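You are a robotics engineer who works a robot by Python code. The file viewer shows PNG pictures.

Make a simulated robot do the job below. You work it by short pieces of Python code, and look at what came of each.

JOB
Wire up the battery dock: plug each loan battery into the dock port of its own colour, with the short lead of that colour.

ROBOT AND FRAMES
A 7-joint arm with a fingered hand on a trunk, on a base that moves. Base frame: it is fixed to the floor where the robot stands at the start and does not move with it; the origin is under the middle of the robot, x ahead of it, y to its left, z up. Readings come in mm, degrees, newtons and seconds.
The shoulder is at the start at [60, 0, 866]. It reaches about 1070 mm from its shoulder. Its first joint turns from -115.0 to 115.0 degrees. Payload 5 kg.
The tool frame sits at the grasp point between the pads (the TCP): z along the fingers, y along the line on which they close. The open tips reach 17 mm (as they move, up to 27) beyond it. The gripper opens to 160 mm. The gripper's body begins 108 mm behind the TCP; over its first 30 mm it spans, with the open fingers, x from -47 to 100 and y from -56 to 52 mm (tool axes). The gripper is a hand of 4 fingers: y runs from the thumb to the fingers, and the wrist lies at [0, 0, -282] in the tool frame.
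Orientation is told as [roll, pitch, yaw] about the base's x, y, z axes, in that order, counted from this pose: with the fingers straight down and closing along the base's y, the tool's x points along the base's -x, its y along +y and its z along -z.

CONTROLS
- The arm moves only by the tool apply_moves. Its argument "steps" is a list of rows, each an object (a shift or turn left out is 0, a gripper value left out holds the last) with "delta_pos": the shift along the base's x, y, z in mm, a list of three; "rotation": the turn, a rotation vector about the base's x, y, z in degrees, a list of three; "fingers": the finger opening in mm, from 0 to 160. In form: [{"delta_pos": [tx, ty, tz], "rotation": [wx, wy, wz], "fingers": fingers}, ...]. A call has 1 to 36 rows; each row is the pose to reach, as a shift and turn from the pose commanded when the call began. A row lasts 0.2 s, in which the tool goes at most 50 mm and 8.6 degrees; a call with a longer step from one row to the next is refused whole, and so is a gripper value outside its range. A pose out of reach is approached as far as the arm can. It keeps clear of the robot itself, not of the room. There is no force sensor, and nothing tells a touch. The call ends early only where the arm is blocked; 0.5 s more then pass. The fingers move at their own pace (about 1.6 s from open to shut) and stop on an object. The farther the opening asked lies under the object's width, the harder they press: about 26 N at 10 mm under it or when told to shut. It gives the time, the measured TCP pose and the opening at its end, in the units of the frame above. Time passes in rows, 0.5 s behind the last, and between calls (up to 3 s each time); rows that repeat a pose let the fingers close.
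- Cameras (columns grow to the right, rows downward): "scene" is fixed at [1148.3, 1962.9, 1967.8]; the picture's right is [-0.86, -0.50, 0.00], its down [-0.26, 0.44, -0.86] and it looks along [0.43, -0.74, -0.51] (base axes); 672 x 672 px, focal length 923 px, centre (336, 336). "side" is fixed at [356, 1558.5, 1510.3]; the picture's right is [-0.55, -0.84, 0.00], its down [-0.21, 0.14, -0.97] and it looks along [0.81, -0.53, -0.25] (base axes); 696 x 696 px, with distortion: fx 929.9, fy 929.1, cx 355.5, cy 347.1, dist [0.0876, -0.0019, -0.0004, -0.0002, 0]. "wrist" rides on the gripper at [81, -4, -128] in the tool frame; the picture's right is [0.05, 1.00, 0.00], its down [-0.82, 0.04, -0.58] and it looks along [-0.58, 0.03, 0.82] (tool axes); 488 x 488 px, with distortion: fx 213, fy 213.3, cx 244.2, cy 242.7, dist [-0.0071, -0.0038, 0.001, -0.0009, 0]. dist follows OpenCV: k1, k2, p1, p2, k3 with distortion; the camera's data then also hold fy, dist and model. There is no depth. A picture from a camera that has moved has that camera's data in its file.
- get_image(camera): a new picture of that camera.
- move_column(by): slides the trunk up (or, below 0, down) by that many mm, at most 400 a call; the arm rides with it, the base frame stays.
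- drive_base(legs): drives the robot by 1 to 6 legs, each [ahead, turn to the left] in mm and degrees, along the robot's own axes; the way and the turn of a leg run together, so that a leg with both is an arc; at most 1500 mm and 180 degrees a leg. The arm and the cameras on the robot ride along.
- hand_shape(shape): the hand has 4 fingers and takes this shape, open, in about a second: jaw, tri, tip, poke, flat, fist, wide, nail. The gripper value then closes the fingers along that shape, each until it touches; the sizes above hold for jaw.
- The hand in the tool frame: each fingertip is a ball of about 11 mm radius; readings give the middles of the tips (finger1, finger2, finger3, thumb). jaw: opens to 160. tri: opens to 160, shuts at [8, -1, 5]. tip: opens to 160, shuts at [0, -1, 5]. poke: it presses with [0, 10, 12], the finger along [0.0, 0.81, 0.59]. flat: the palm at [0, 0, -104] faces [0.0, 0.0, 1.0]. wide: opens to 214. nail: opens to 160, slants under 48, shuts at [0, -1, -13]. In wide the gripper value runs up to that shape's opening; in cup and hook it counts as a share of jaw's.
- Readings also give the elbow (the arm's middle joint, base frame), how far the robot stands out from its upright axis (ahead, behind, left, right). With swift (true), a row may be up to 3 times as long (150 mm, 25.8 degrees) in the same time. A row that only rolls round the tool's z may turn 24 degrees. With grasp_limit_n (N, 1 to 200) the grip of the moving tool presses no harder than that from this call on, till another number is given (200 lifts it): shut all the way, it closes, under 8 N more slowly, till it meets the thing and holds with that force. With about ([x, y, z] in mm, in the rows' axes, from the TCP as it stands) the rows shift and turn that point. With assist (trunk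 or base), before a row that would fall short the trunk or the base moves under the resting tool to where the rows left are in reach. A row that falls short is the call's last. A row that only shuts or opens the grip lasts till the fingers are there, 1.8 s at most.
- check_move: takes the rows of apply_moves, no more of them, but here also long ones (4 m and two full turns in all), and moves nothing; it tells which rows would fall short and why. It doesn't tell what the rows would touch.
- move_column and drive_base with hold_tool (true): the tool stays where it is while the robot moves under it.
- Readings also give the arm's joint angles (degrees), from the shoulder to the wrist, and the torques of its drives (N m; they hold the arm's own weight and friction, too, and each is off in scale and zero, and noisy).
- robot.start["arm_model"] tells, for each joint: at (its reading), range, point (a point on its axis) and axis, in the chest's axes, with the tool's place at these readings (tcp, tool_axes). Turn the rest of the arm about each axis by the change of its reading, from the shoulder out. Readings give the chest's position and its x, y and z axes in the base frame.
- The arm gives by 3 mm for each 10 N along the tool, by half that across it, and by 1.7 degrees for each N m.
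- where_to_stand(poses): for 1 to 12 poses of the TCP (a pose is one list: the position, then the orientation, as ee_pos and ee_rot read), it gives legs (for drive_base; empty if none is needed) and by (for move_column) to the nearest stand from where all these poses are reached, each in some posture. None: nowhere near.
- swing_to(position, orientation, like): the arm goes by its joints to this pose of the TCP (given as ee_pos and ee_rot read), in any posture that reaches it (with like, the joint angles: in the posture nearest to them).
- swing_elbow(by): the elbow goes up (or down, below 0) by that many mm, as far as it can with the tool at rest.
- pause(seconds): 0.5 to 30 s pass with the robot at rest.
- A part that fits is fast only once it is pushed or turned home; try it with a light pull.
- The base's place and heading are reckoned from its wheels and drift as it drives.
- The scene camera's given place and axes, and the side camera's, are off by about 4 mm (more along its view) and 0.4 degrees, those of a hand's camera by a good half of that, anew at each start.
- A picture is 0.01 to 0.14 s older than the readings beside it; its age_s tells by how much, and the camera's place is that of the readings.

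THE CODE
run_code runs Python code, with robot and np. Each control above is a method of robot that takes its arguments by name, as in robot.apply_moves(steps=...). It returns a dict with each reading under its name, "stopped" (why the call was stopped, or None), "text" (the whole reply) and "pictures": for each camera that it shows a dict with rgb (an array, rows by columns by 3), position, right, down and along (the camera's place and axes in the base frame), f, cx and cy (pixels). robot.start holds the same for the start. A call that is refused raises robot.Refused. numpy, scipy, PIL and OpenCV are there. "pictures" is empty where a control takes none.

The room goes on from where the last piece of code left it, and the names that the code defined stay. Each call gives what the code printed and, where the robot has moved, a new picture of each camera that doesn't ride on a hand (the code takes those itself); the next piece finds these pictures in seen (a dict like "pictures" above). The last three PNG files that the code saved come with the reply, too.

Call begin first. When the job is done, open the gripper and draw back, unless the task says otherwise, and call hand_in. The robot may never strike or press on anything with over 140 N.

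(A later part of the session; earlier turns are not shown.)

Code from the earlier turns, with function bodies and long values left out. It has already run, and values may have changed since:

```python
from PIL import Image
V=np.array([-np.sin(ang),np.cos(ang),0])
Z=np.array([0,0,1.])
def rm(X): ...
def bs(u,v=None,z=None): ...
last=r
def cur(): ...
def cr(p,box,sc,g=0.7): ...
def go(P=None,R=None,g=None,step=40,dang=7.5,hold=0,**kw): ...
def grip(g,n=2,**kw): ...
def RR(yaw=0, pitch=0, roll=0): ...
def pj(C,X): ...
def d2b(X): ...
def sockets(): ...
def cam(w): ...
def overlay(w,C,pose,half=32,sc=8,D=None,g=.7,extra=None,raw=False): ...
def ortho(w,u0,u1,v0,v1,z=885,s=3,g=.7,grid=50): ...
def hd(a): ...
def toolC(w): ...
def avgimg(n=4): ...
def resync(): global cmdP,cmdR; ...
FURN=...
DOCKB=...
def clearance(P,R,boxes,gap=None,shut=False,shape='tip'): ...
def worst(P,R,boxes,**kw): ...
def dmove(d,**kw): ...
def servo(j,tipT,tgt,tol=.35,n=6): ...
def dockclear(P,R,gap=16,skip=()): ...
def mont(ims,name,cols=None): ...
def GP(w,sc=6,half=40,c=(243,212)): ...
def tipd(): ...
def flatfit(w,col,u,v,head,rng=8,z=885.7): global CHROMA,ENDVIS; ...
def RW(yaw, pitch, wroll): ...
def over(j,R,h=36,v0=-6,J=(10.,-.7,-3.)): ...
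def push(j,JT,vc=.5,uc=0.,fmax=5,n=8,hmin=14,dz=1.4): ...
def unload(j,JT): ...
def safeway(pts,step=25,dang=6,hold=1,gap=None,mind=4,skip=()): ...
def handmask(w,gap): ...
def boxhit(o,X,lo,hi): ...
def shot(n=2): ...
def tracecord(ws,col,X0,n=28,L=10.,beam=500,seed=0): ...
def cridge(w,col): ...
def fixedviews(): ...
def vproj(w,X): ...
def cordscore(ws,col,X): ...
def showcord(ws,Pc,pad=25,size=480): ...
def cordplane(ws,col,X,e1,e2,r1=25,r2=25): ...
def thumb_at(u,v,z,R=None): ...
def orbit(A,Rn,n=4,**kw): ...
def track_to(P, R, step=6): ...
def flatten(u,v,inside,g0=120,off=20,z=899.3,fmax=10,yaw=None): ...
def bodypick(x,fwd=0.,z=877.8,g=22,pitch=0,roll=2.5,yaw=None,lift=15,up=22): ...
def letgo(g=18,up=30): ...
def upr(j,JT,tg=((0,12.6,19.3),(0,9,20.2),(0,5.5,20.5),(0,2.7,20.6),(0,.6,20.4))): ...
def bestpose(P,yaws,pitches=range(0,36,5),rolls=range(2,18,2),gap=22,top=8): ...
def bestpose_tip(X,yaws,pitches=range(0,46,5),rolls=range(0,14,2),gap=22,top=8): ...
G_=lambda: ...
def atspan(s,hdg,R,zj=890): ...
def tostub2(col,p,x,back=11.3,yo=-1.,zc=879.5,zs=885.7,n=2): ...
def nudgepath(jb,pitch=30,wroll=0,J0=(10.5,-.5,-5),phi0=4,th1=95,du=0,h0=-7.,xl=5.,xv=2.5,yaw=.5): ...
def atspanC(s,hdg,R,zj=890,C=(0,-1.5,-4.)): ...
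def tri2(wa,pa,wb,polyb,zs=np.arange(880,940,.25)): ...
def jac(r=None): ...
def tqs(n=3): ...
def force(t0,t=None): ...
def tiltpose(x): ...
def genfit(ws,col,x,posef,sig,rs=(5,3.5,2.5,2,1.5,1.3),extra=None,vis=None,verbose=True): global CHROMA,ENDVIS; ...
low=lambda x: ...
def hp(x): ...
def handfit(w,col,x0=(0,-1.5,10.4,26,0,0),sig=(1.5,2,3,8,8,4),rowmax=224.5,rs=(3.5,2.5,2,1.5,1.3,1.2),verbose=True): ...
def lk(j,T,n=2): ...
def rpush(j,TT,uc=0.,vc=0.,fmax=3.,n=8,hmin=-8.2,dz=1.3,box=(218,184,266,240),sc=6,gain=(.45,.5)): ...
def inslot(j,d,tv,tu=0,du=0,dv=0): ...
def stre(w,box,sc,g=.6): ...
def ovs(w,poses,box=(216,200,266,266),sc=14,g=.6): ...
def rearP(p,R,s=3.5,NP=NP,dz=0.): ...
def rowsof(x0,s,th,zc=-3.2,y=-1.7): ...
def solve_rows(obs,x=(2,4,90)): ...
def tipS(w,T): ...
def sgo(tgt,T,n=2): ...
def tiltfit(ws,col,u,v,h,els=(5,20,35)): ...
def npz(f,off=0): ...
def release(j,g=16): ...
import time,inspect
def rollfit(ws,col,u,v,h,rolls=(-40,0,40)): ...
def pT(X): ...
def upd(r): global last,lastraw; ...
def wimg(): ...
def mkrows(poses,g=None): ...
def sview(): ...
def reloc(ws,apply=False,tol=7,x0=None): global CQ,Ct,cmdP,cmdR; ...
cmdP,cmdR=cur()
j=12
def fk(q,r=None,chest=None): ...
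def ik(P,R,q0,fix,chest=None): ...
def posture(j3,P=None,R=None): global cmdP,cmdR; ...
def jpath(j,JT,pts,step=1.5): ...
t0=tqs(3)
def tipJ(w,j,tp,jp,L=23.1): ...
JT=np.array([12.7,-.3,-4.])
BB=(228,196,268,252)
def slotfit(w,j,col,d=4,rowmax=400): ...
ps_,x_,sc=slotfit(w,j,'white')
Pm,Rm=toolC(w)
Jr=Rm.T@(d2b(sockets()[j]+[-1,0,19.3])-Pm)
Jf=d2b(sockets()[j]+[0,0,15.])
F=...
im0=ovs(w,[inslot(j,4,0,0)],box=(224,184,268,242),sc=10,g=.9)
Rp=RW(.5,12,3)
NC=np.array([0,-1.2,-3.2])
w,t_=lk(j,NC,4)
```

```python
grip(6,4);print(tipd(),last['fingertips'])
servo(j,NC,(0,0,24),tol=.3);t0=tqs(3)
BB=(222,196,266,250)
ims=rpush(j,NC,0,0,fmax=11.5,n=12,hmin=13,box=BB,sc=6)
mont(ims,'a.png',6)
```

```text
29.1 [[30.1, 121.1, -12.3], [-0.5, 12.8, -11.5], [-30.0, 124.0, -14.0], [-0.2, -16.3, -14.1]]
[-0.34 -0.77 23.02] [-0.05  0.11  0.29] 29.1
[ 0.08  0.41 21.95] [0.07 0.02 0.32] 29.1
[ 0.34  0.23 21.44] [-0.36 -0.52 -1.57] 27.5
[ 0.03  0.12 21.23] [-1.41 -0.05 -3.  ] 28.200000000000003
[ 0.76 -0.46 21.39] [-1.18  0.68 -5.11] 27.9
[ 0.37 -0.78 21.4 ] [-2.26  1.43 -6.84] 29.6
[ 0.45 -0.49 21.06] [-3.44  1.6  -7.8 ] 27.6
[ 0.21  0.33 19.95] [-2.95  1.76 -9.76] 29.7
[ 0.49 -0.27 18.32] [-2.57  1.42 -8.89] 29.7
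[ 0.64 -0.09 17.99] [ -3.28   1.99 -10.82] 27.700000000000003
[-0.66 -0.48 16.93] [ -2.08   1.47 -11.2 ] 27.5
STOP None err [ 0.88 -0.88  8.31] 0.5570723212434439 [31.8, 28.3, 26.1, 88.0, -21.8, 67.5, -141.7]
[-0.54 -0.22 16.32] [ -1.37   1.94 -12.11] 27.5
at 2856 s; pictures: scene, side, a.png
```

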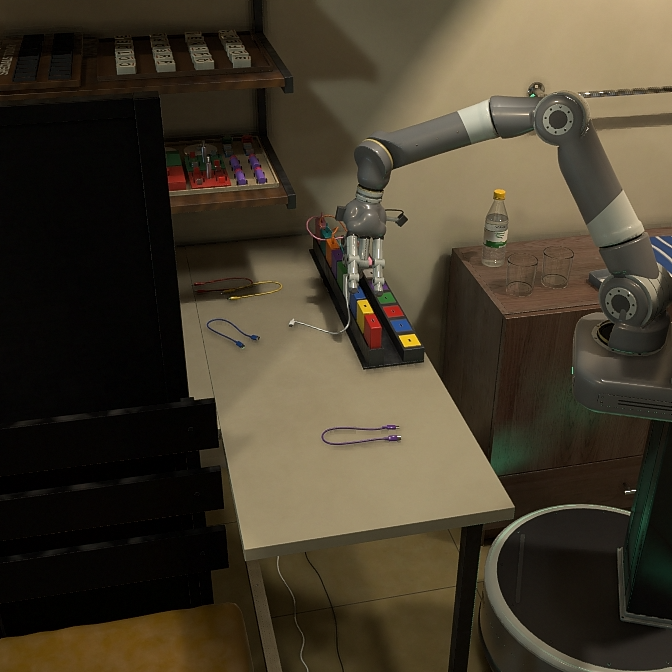

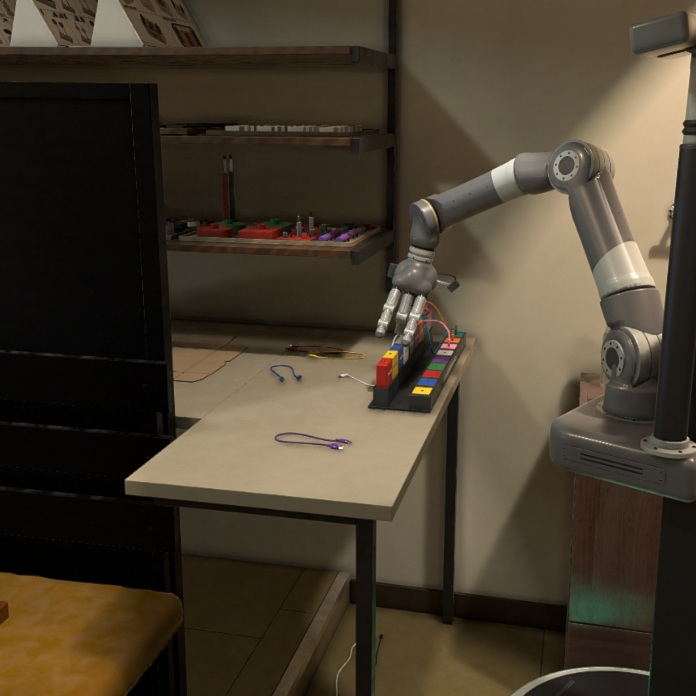

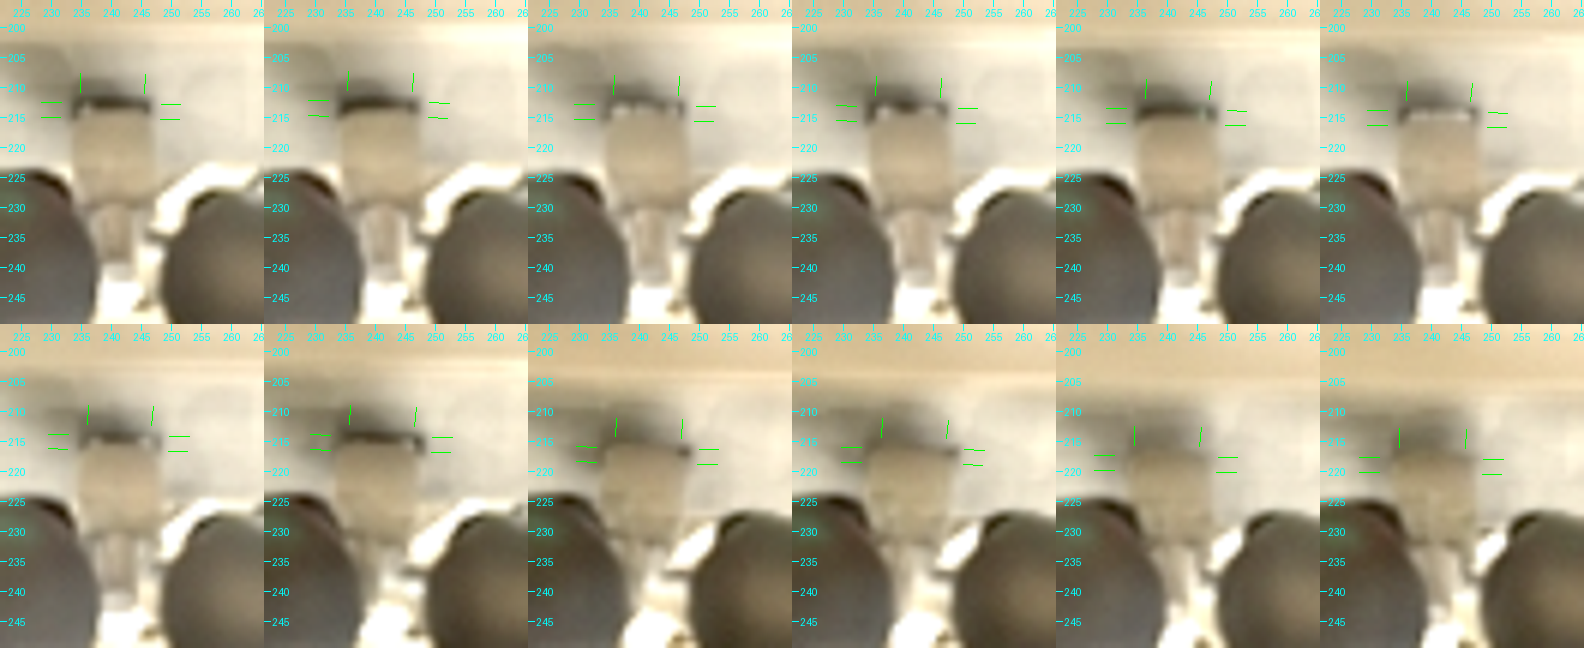

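```python
im=release(j)
w=shot(4);mont([im,ovs(w,[],box=(206,176,276,256),sc=9,g=1.2),ovs(w,[inslot(j,6,0,0)],box=(206,176,276,256),sc=9,g=.8)],'b.png')
```

```text
left [-0.08  0.13  0.77]
at 2862 s; pictures: scene, side, b.png
```

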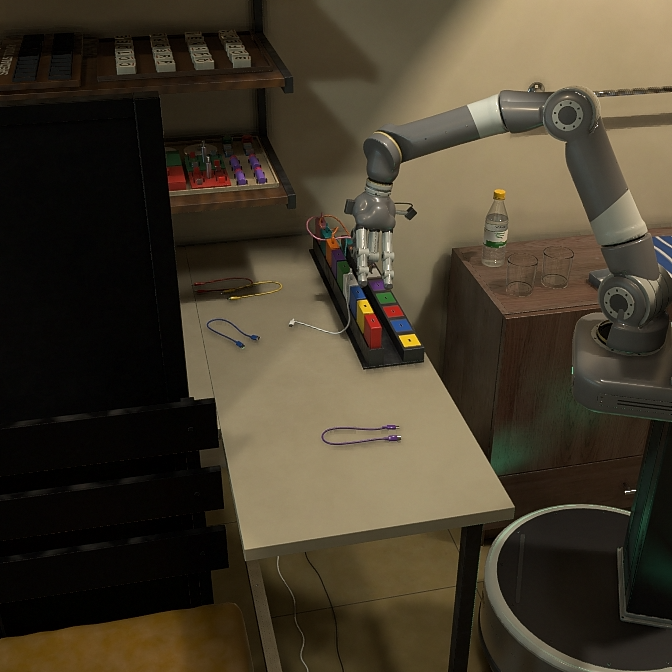

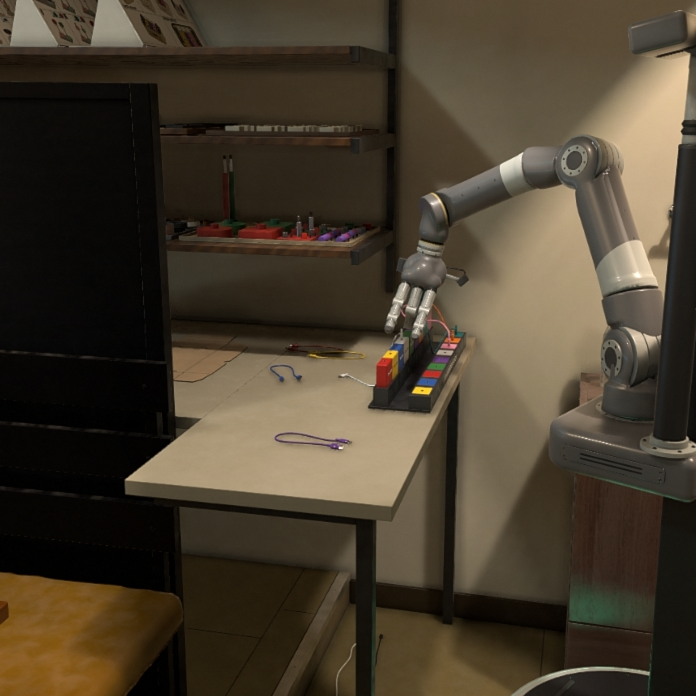

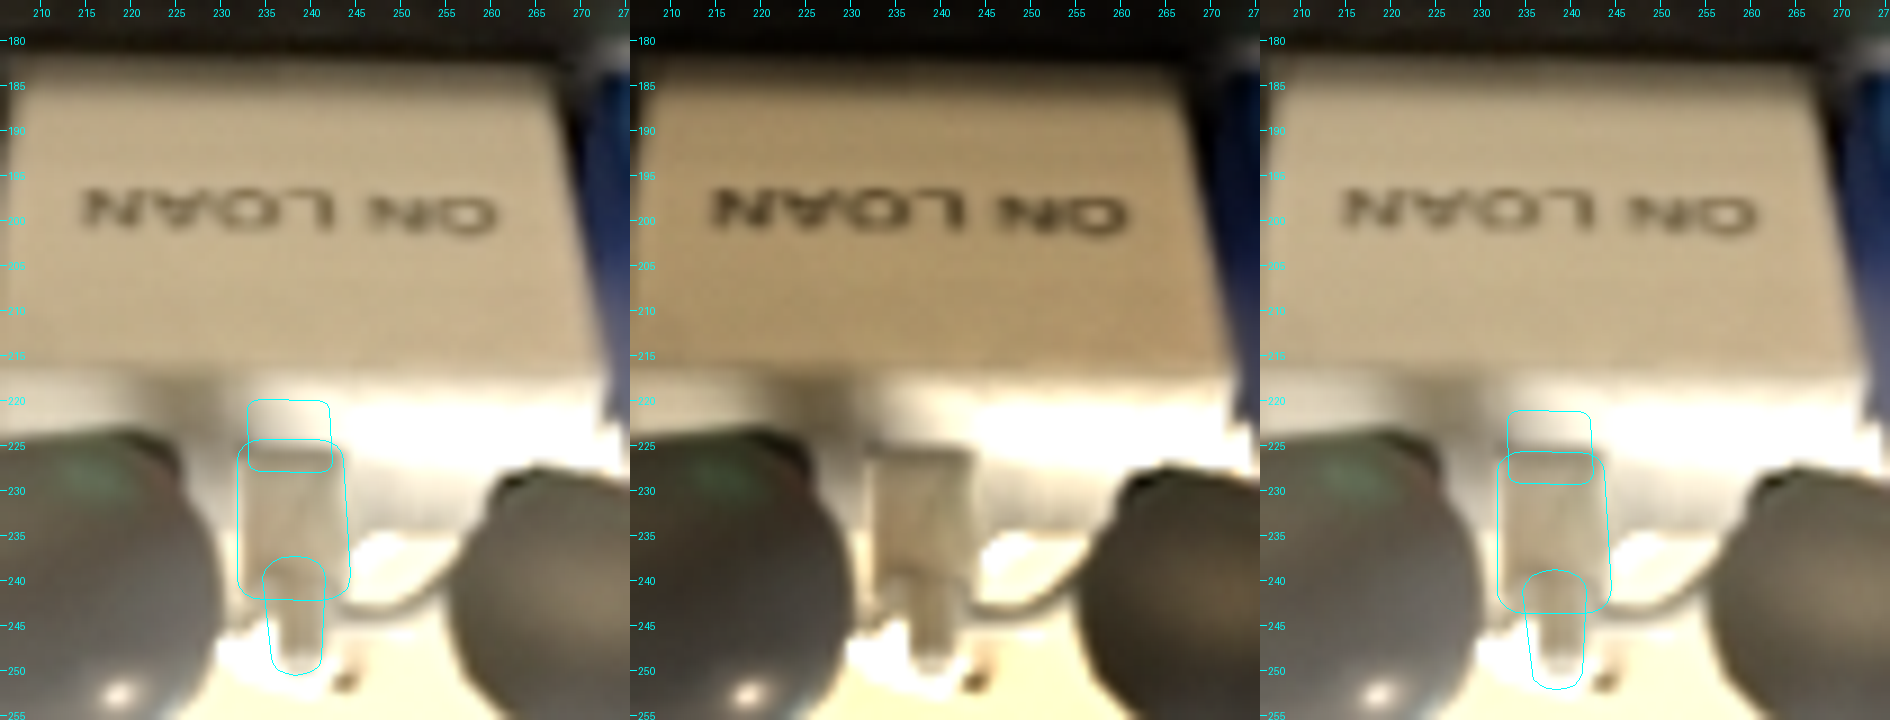

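```python
def lowview(j,pitch=52,h=40,v=-28,du=0,wr=0):
    R=RW(.5,pitch,wr);P=d2b(sockets()[j]+[du,v,h]);safeway([(cmdP+Z*15,cmdR),(P+Z*12,R),(P,R)],step=12,dang=4,hold=2);w=shot(6);return w
def zoomj(w,j,d=7.7,half=20,sc=12,g=1.):
    c=np.round(pj(cam(w),d2b(sockets()[j]+[0,0,8]))).astype(int);box=(c[0]-half,c[1]-half,c[0]+half,c[1]+half)
    return [ovs(w,[],box=box,sc=sc,g=g),ovs(w,[inslot(j,d,0,0)],box=box,sc=sc,g=g)]
w=lowview(12);print(last['joint angles'])
mont(zoomj(w,12)+zoomj(w,15),'b.png');Image.fromarray(cr(w,(0,60,488,300),3)).save('a.png')
```

```text
min dock ('plug12', 26.2, [0, -20, -14]) [1168.19 1685.74 1016.48] furn ('shelf1', 108.1, [-52, 0, -137]) [1168.19 1685.74 1016.48]
[88.9, 34.0, 75.3, 120.2, 20.8, 18.1, -170.2]
Traceback (most recent call last):
  File "code446", line 7, in <module>
    mont(zoomj(w,12)+zoomj(w,15),'b.png');Image.fromarray(cr(w,(0,60,488,300),3)).save('a.png')
                     ~~~~~^^^^^^
  File "code446", line 5, in zoomj
    return [ovs(w,[],box=box,sc=sc,g=g),ovs(w,[inslot(j,d,0,0)],box=box,sc=sc,g=g)]
            ~~~^^^^^^^^^^^^^^^^^^^^^^^^
  File "code370", line 2, in ovs
    im=Image.fromarray(stre(w,box,sc,g));d=ImageDraw.Draw(im)
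                       ~~~~^^^^^^^^^^^^
  File "code369", line 8, in stre
    a=w['rgb'][box[1]:box[3],box[0]:box[2]].astype(float);a=np.clip(a/np.percentile(a,92),0,1)**g*255
                                                                      ~~~~~~~~~~~~~^^^^^^
IndexError: index -1 is out of bounds for axis 0 with size 0
at 2866 s; pictures: scene, side
```

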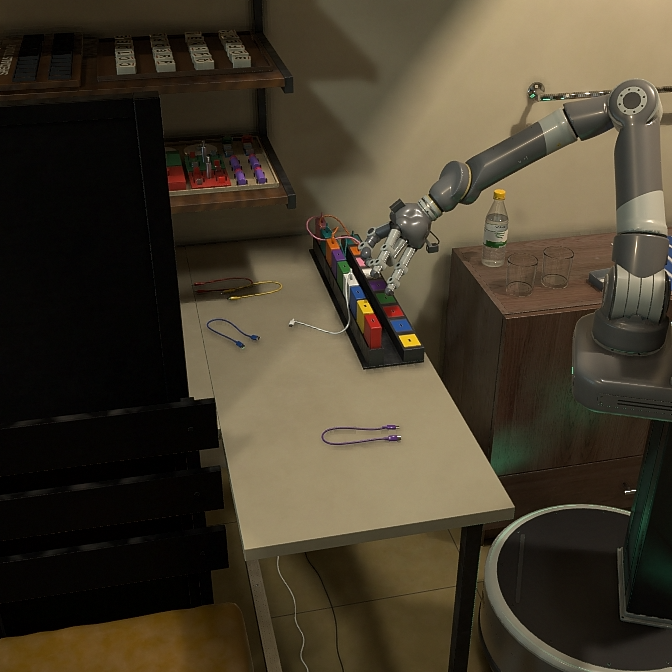

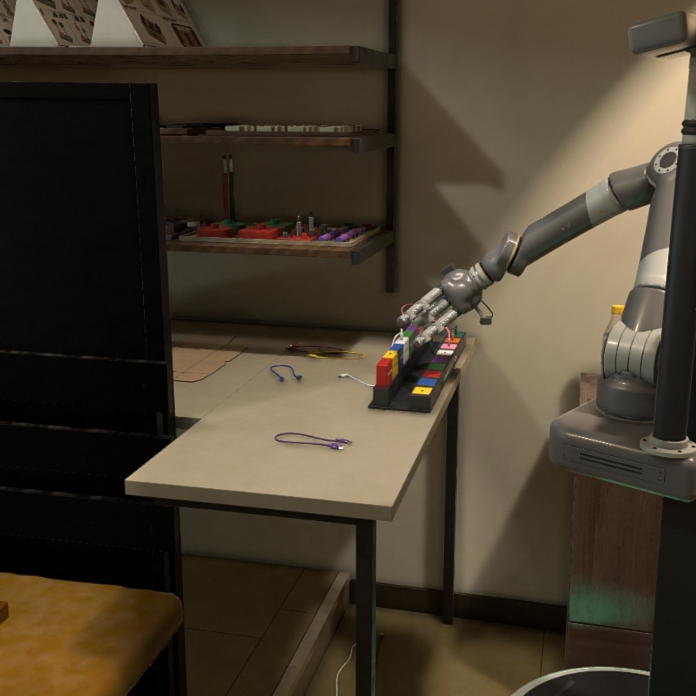

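```python
print(w['ns'],rm(np.array(last['elbow'])))
mont(zoomj(w,12,sc=14)+zoomj(w,12,6,sc=14)[1:],'b.png');Image.fromarray(cr(w,(0,60,488,300),3)).save('a.png')
```

```text
(2, 80) [1047.36 1135.65 1381.95]
at 2866 s; pictures: b.png, a.png
```

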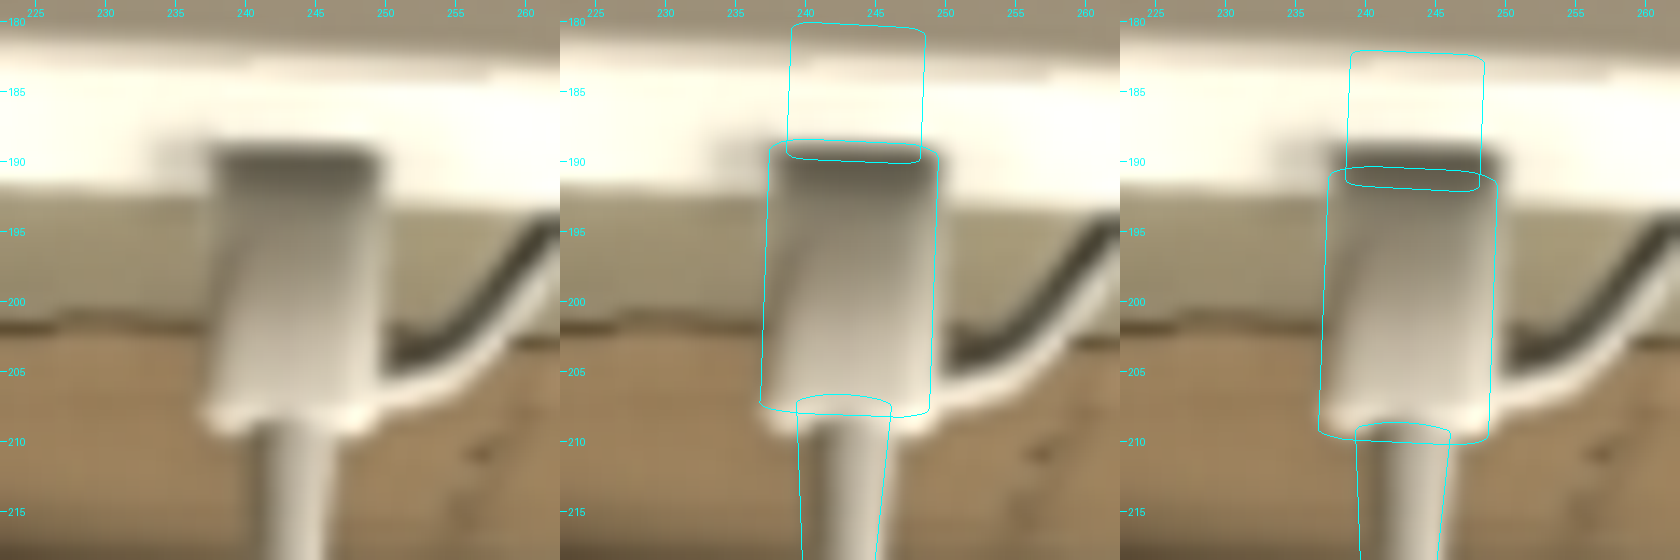

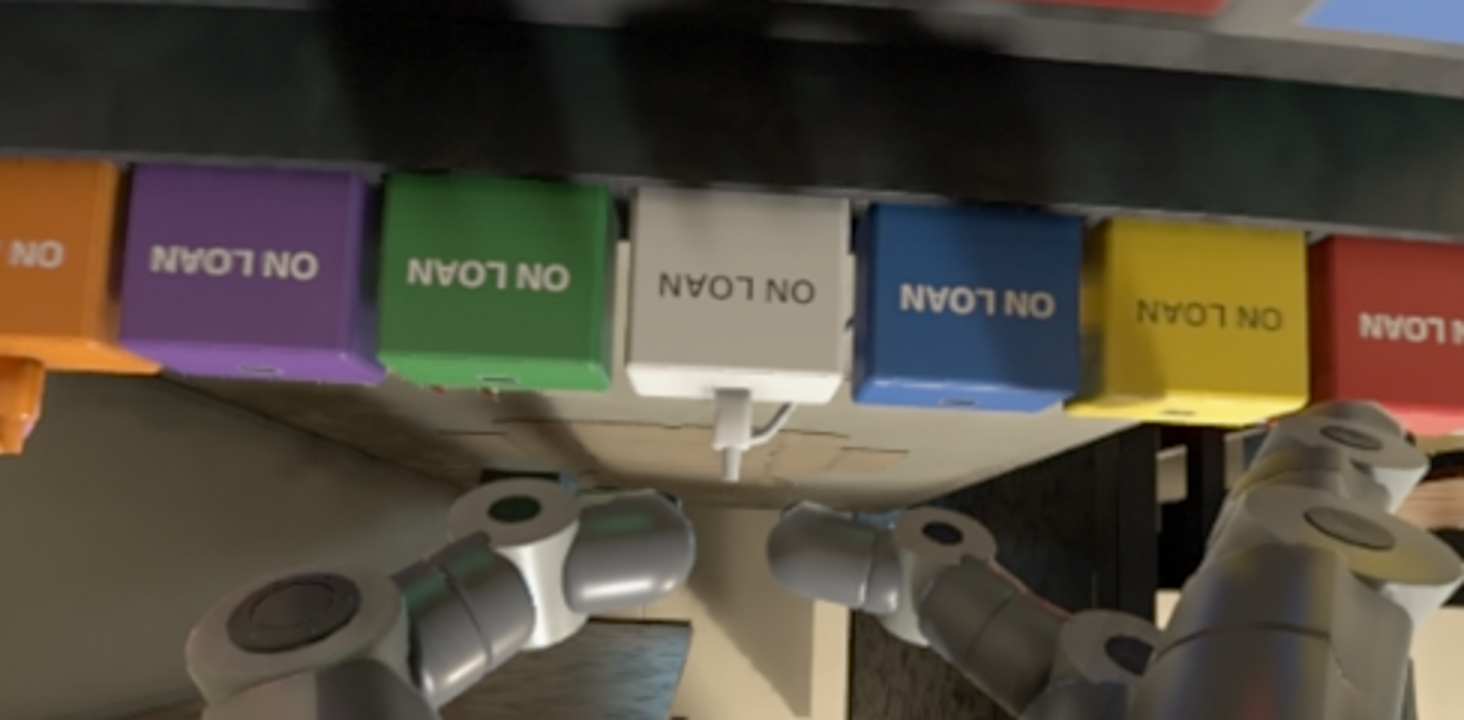

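```python
def presshome(j,pitch=12,wr=3,fmax=12.5,h0=21,hmin=13,yaw=.5,show=False):
    global t0
    Rp=RW(yaw,pitch,wr);P=d2b(sockets()[j]+[0,0,h0+9])-Rp@NC
    safeway([(P+Z*10,Rp),(P,Rp)],step=10,dang=4,skip=(j,));grip(6,4)
    servo(j,NC,(0,0,h0),tol=.3);t0=tqs(3)
    ims=rpush(j,NC,0,0,fmax=fmax,n=14,hmin=hmin,box=(222,196,266,250),sc=5)
    for k in range(8):
        dmove([0,0,1.8]);F=force(t0)
        if F[2]>-1.5:break
    print('unloaded',lk(j,NC)[1],F)
    resync();go(cmdP+Z*10,step=4);grip(16,3);return ims
go(cmdP+Z*25,RW(.5,30,0),step=10,dang=4,hold=1);print(last['joint angles'])
ims=presshome(12);print(last['joint angles']);mont(ims,'a.png',7)
```

```text
[65.9, 19.6, 55.3, 104.6, -7.1, 47.3, -146.7]
min dock ('bats', 22.9, [0, -26, -2]) [1169.16 1707.77 1007.63] furn ('shelf1', 87.5, [-52, 0, -137]) [1169.16 1707.77 1017.63]
[ 0.31  0.35 19.88] [-0.01  0.43 -1.  ] 30.2
[ 0.36  0.28 18.7 ] [ 0.03  0.4  -0.4 ] 30.2
[-0.   -0.63 17.56] [ 0.16  0.52 -0.75] 30.2
[ 0.64 -0.67 15.39] [-0.11  0.5  -0.28] 30.2
[-0.04 -0.3  14.56] [-0.88 -0.41  0.15] 30.2
[ 0.28 -0.43 13.93] [-0.79  0.31 -1.53] 30.2
[ 0.03  0.31 12.83] [-0.73  0.24 -2.09] 29.6
unloaded [ 0.12 -0.28 13.61] [-0.55  0.69 -0.87]
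[42.1, 31.5, 41.4, 87.0, -32.5, 70.3, -135.8]
at 2880 s; pictures: scene, side, a.png
```

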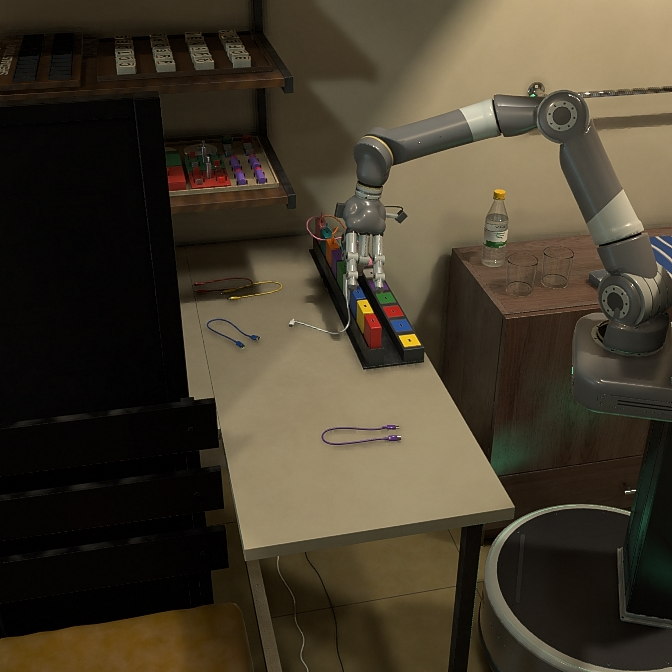

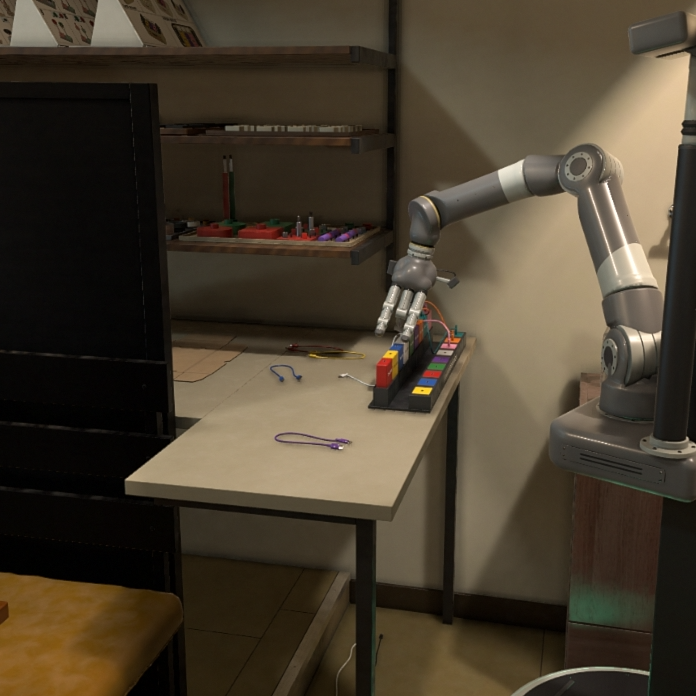

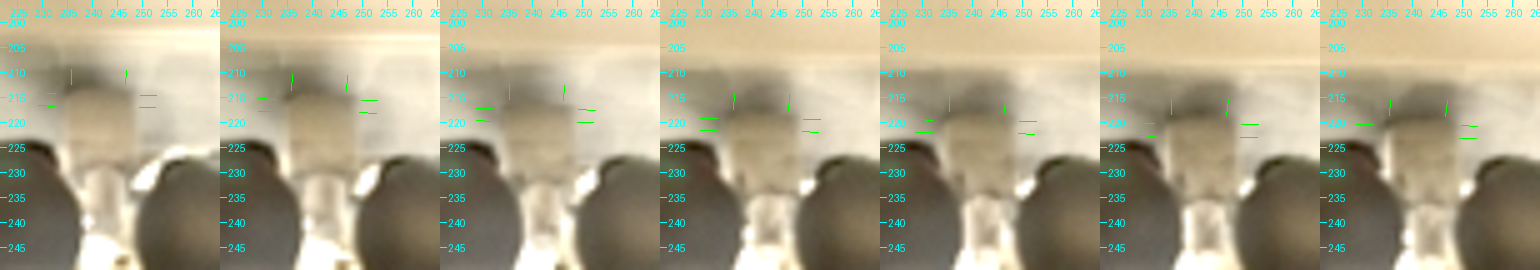

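```python
grip(5,4);print(tipd())
servo(j,NC,(0,0,17),tol=.3);t0=tqs(3)
ims=rpush(j,NC,0,0,fmax=12.5,n=14,hmin=9,box=(222,200,266,254),sc=5)
for k in range(8):
    dmove([0,0,1.8]);F=force(t0)
    if F[2]>-1.5:break
print('unloaded',lk(j,NC)[1],F);resync();go(cmdP+Z*10,step=4);grip(16,3);mont(ims,'a.png',7)
```

```text
28.0
[-0.02 -0.45 17.79] [-1.3  -0.31 -2.07] 28.1
[-0.05 -0.15 17.59] [-1.25  0.97 -4.15] 28.1
[ 0.39  0.13 17.04] [-1.8   1.06 -5.  ] 27.3
STOP None err [ 1.35 -0.88  8.44] 0.33140117613305436 [41.9, 31.7, 41.2, 87.9, -32.4, 68.6, -134.9]
[ 0.35 -0.4  16.63] [-3.13  1.18 -6.35] 27.3
STOP None err [ 1.93 -1.2   9.94] 0.33140117613305436 [41.9, 31.8, 41.1, 87.9, -32.5, 68.6, -134.9]
[ 0.58 -0.12 16.38] [-3.2   1.33 -6.64] 27.3
STOP None err [ 2.21 -1.05  8.24] 0.33140117613305436 [41.9, 31.9, 41.1, 87.7, -32.5, 68.9, -135.0]
unloaded [-0.8   0.58 18.41] [-0.14  1.29 -0.2 ]
at 2894 s; pictures: scene, side, a.png
```

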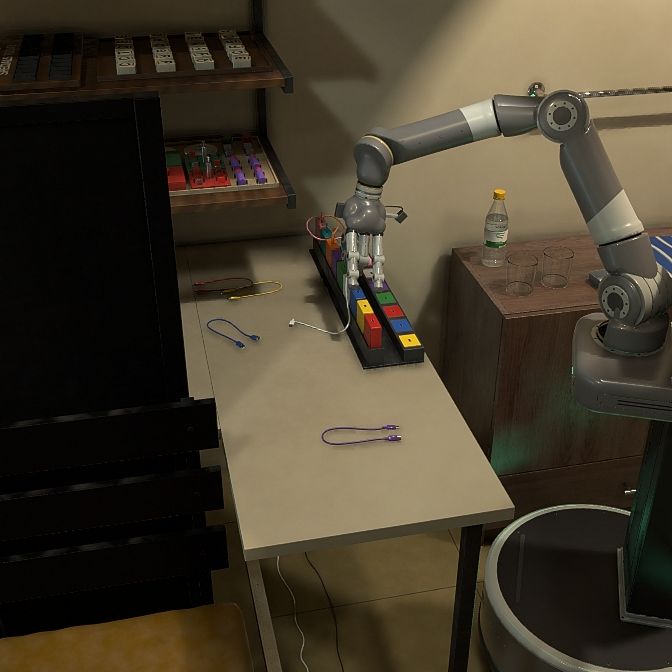

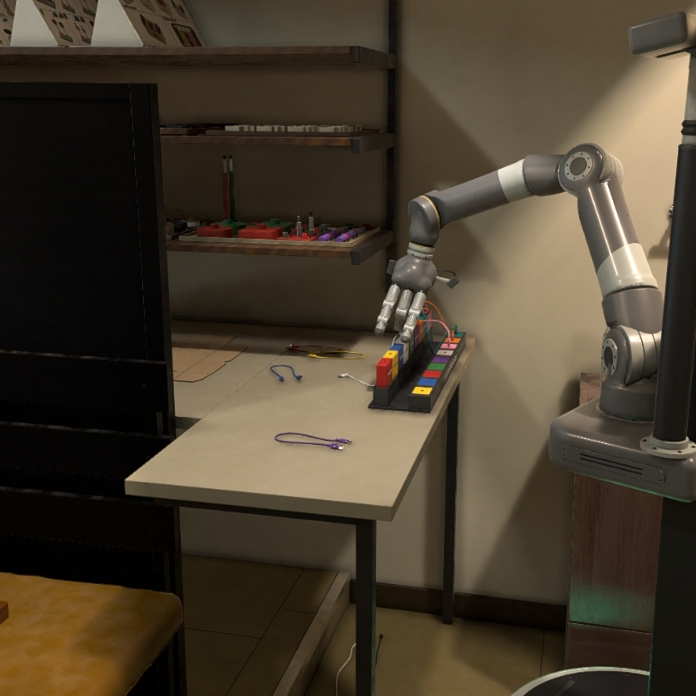

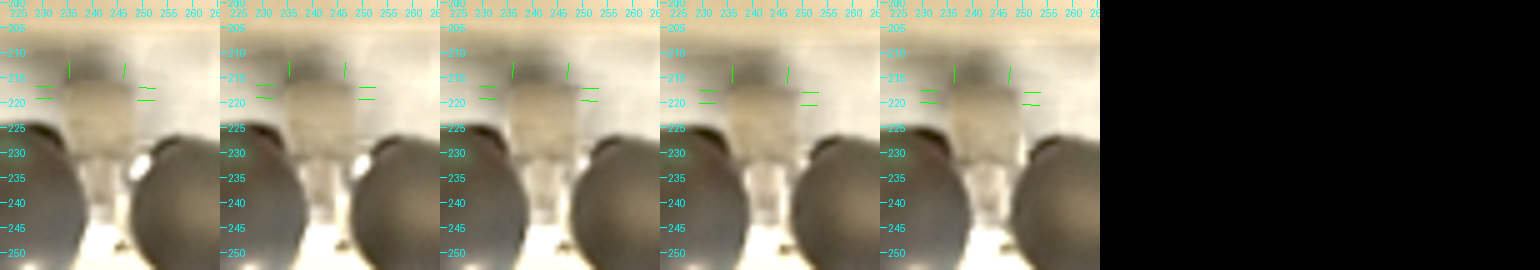

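```python
safeway([(cmdP+Z*45,cmdR),(bs(1085,1830,1030),RR(0,0,0))],step=20,hold=2)
w=shot(3);print(last['joint angles'])
Image.fromarray(ortho(w,940,1240,1720,2020,s=3,g=.9)).save('a.png');Image.fromarray(cr(w,(100,80,390,300),3,.9)).save('b.png')
```

```text
min dock ('plug12', 24.8, [0, -25, -2]) [1168.37 1708.36 1021.03] furn ('shelf1', 52.8, [-20, -26, -125]) [1126.69 1769.18 1040.52]
[11.1, 46.8, 31.0, 52.6, -54.3, 103.5, -134.3]
at 2897 s; pictures: scene, side, a.png, b.png
```

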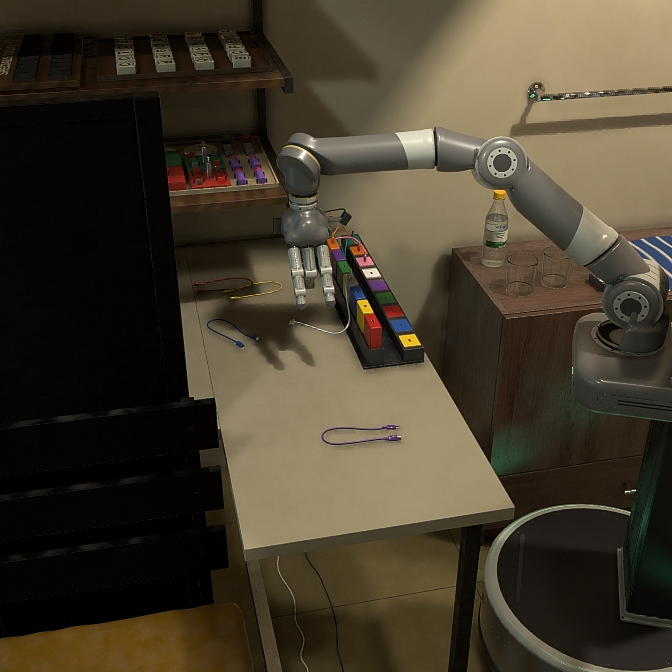

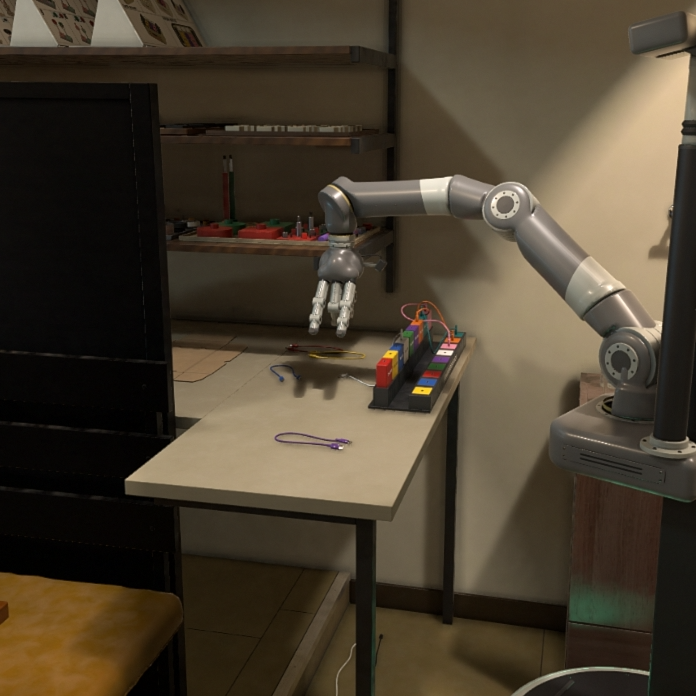

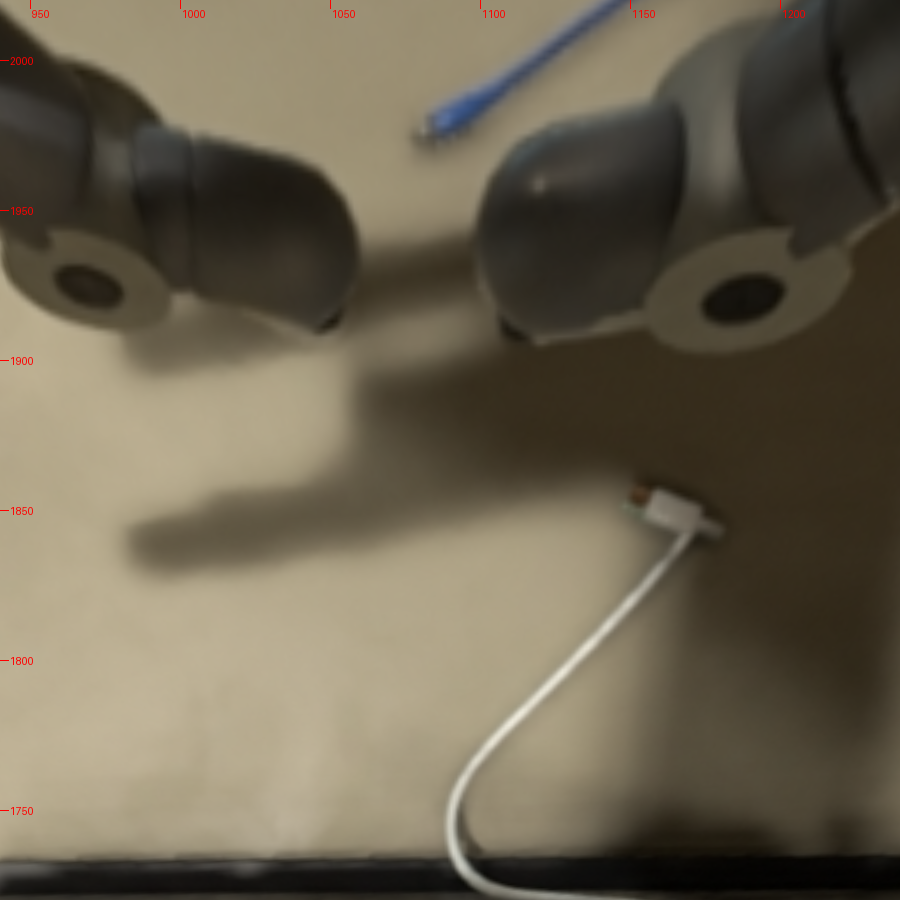

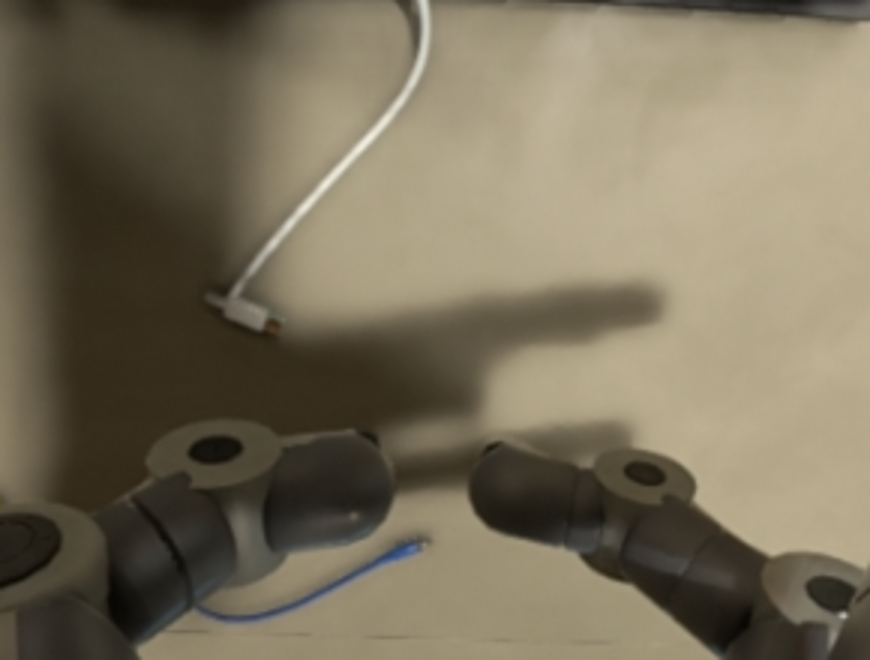

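```python
print(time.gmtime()[3:5])
p,x=flatfit(w,'white',1165,1850,158);Jw=p[0]-15.4*p[1][:,0];print(rm(Jw))
for yaw in (-222,-212,-205):
  for pitch,roll in ((0,3),(-6,3)):
    R=RR(yaw,pitch,roll);P=Jw-hd(48)*10.5;P[2]=879.3
    B_={k:v for k,v in DOCKB.items() if not k.startswith('desk')}
    print(yaw,pitch,worst(P,R,B_,gap=16,shape='nail'),worst(P,R,FURN,gap=16),worst(P+Z*60,R,FURN,gap=16))
```

```text
(7, 42)
coarse 0.9 [1164.32 1849.27  885.7 ] 158.0
flat [1164.89 1848.89  156.05] 35.4
[1171.93 1845.76  885.7 ]
-222 0 ('holder', -4.7, [-30, 124, -14]) ('shelf1', 15.3, [0, 0, -262]) ('shelf1', 14.2, [0, 0, -235])
-222 -6 ('holder', -6.2, [-30, 124, -14]) ('shelf1', 33.6, [0, 0, -262]) ('shelf1', 30.7, [0, 0, -235])
-212 0 ('holder', 9.3, [-30, 124, -14]) ('shelf1', 16.7, [0, 0, -262]) ('shelf1', 15.5, [0, 0, -235])
-212 -6 ('holder', 7.6, [-30, 124, -14]) ('shelf1', 31.3, [0, 0, -262]) ('shelf1', 28.5, [0, 0, -235])
-205 0 ('holder', 20.7, [-30, 124, -14]) ('shelf1', 17.5, [0, 0, -262]) ('shelf1', 16.2, [0, 0, -235])
-205 -6 ('holder', 19.0, [-30, 124, -14]) ('shelf1', 29.1, [0, 0, -262]) ('shelf1', 26.6, [0, 0, -235])
at 2897 s; pictures: none, as the robot has not moved
```

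```python
Rg=RR(-208,-3,3);P=Jw-hd(48)*10.5
safeway([(bs(1060,1830,1040),RR(-70,0,0)),(bs(1060,1830,1040),RR(-140,0,0)),(bs(1080,1835,1020),Rg)],step=20,dang=7)
safeway([(P+Z*90-hd(0)*20,Rg),(P+Z*28,Rg)],step=12,hold=2);print(last['joint angles'],rm(np.array(last['elbow'])))
w1=avgimg(3);p,x=flatfit(w1,'white',x[0],x[1],x[2],rng=4)
mont([overlay(w1,cam(w1),p,half=45,sc=8,g=.8,raw=True),overlay(w1,cam(w1),p,half=45,sc=8,g=.8),cr(w1,(0,0,488,488),1.1)],'b.png')
```

```text
min dock ('plug12', 44.8, [-30, 124, -14]) [1080. 1835. 1020.] furn ('shelf1', 80.1, [30, 97, -36]) [1076. 1834. 1024.]
min dock ('holder', 16.9, [-30, 124, -14]) [1164.9  1837.96  913.7 ] furn ('shelf1', 21.7, [0, 0, -235]) [1164.9  1837.96  913.7 ]
[0.8, 52.0, -1.0, 55.5, -26.2, 82.1, 68.8] [ 971.   1484.95 1273.15]
coarse 0.38 [1166.93 1851.09  885.7 ] 141.05397090226086
flat [1164.25 1848.93  157.89] 73.1
at 2908 s; pictures: scene, side, b.png
```

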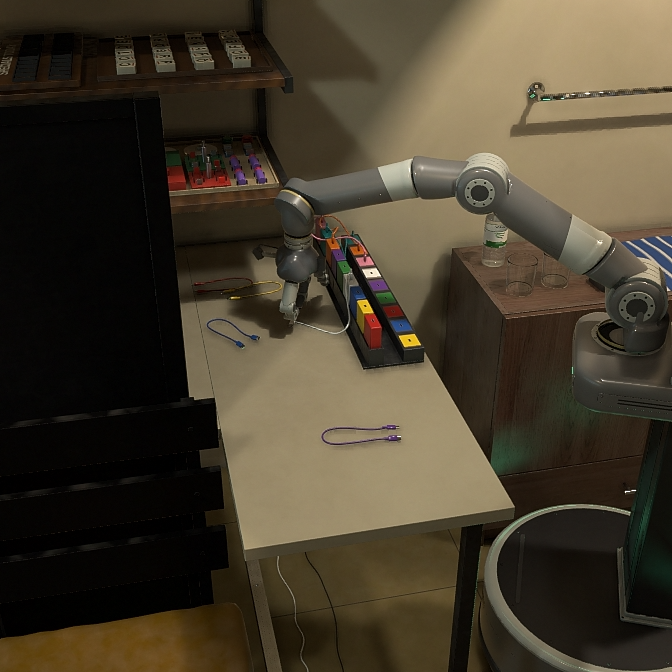

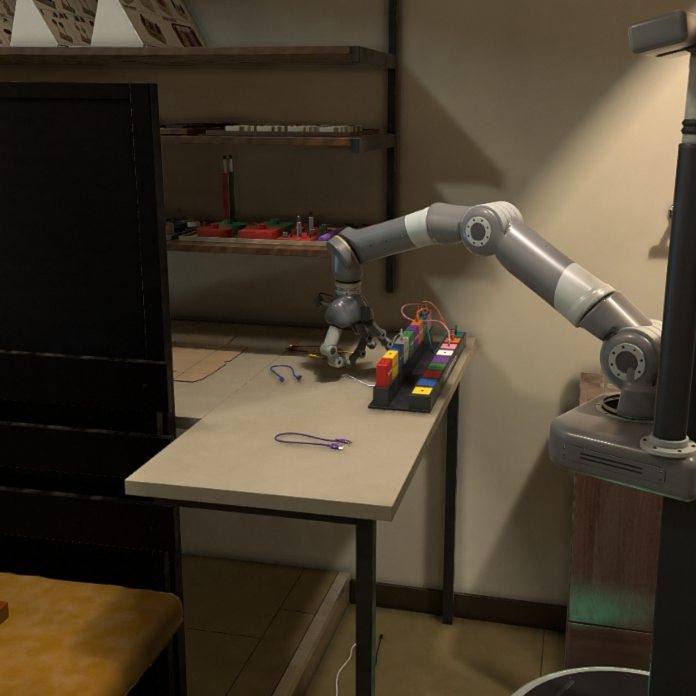

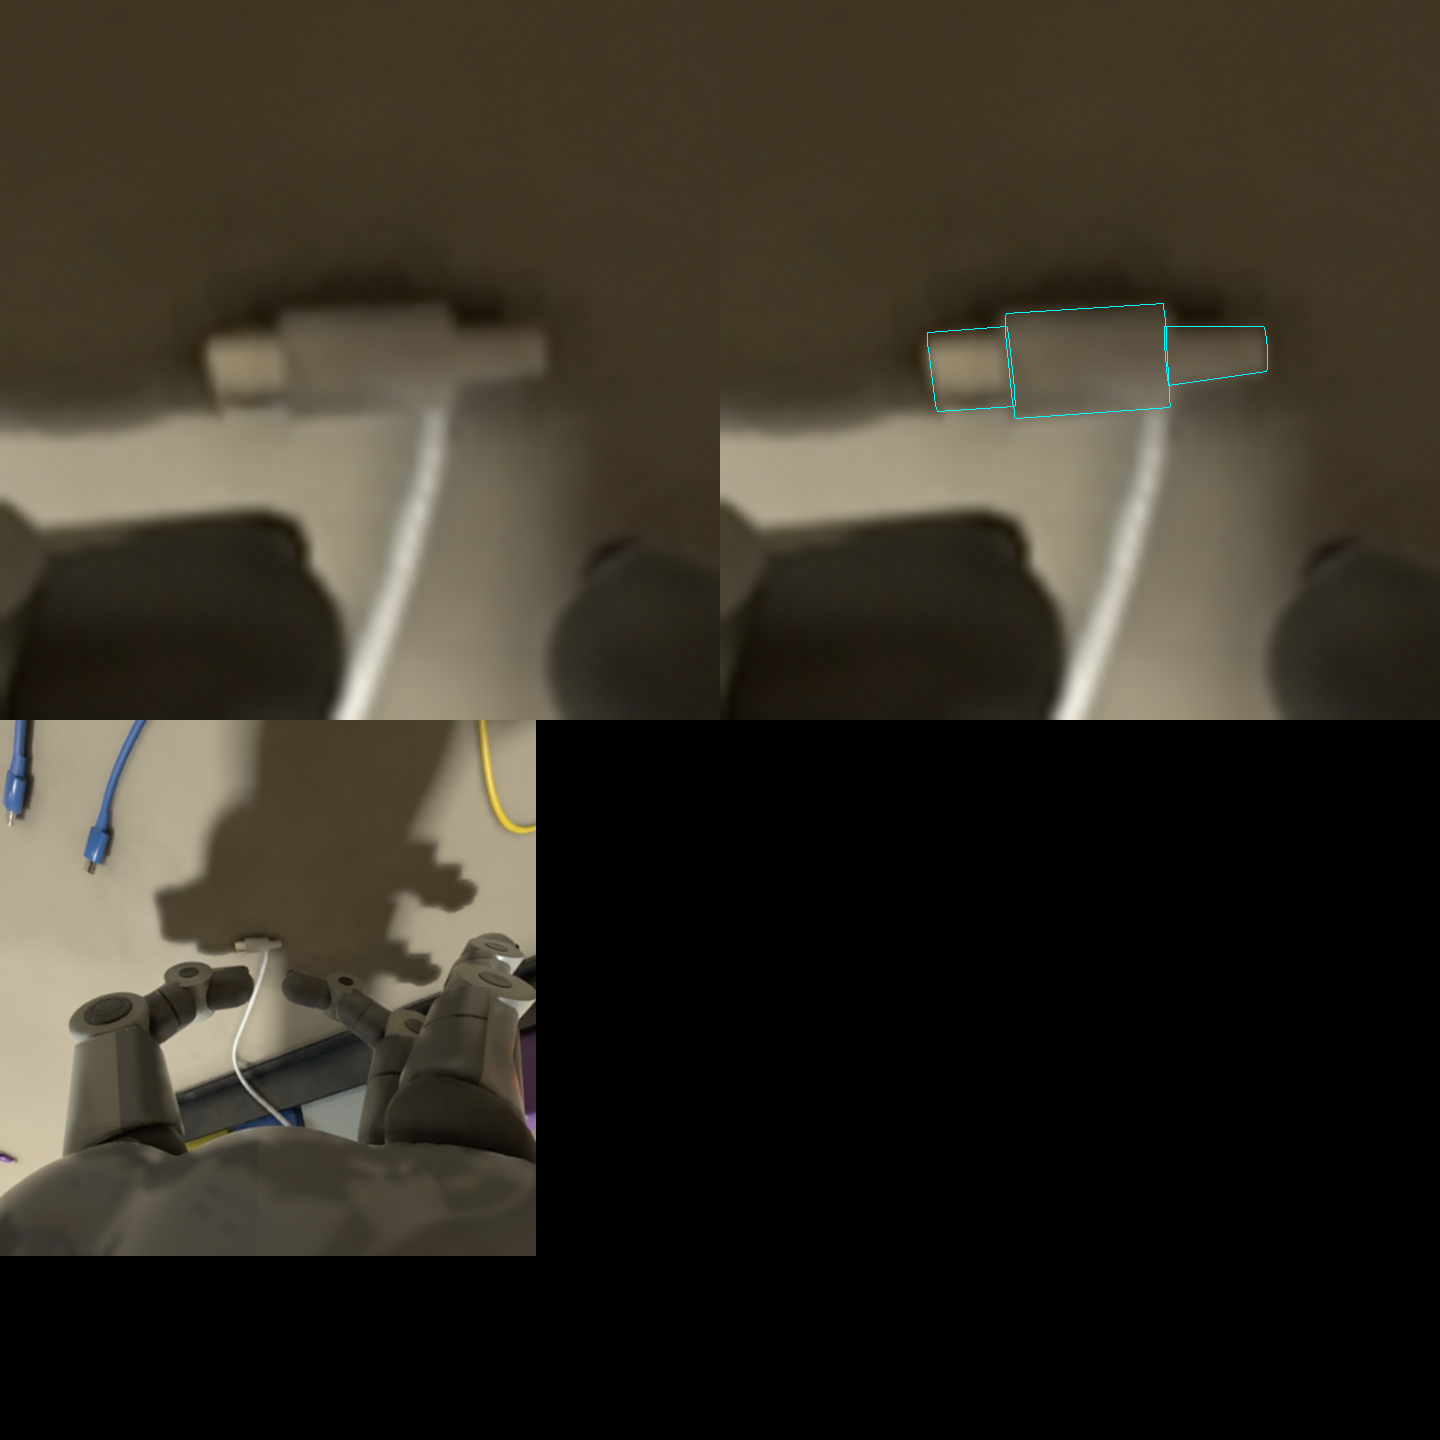

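```python
Jw=p[0]-14.5*p[1][:,0];ex,ey=hd(62),hd(-28)
off=cmdP-cur()[0];off[2]=0
def at(xr,yr,z): Q=Jw+ex*xr+ey*yr+off;Q[2]=z;return Q
B_={k:v for k,v in DOCKB.items() if not k.startswith('desk')};print(worst(at(-18,1,881),Rg,B_,gap=16,shape='nail'))
go(at(-18,1,895),step=6,hold=1);ims=[GP(wimg(),4,50)]
go(at(-18,1,880.3),step=4,hold=1);ims.append(GP(wimg(),4,50));print(rm(cur()[0]))
for q in ((-8,2),(2,4),(11,6.5)):
    go(at(*q,880.3),step=3,hold=1);ims.append(GP(wimg(),4,50))
go(at(7,2,881),step=3);go(at(-8,0,897),step=5,hold=2);w1=avgimg(3);ims.append(GP(w1,4,50));mont(ims,'b.png',3)
```

```text
('holder', 7.7, [-30, 124, -14])
[1161.52 1831.43  878.95]
Traceback (most recent call last):
  File "code453", line 8, in <module>
    go(at(*q,880.3),step=3,hold=1);ims.append(GP(wimg(),4,50))
    ~~^^^^^^^^^^^^^^^^^^^^^^^^^^^^
  File "code6", line 34, in go
    return run(ps+[ps[-1]]*hold,g,**kw)
  File "code145", line 10, in run
    if d<8: raise RuntimeError(f'too close to {k} {d} {s_} at {rm(P)}')
            ^^^^^^^^^^^^^^^^^^^^^^^^^^^^^^^^^^^^^^^^^^^^^^^^^^^^^^^^^^^
RuntimeError: too close to shelf1 7.9 [0, 0, -262] at [1180.67 1853.88  880.3 ]
at 2912 s; pictures: scene, side
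```

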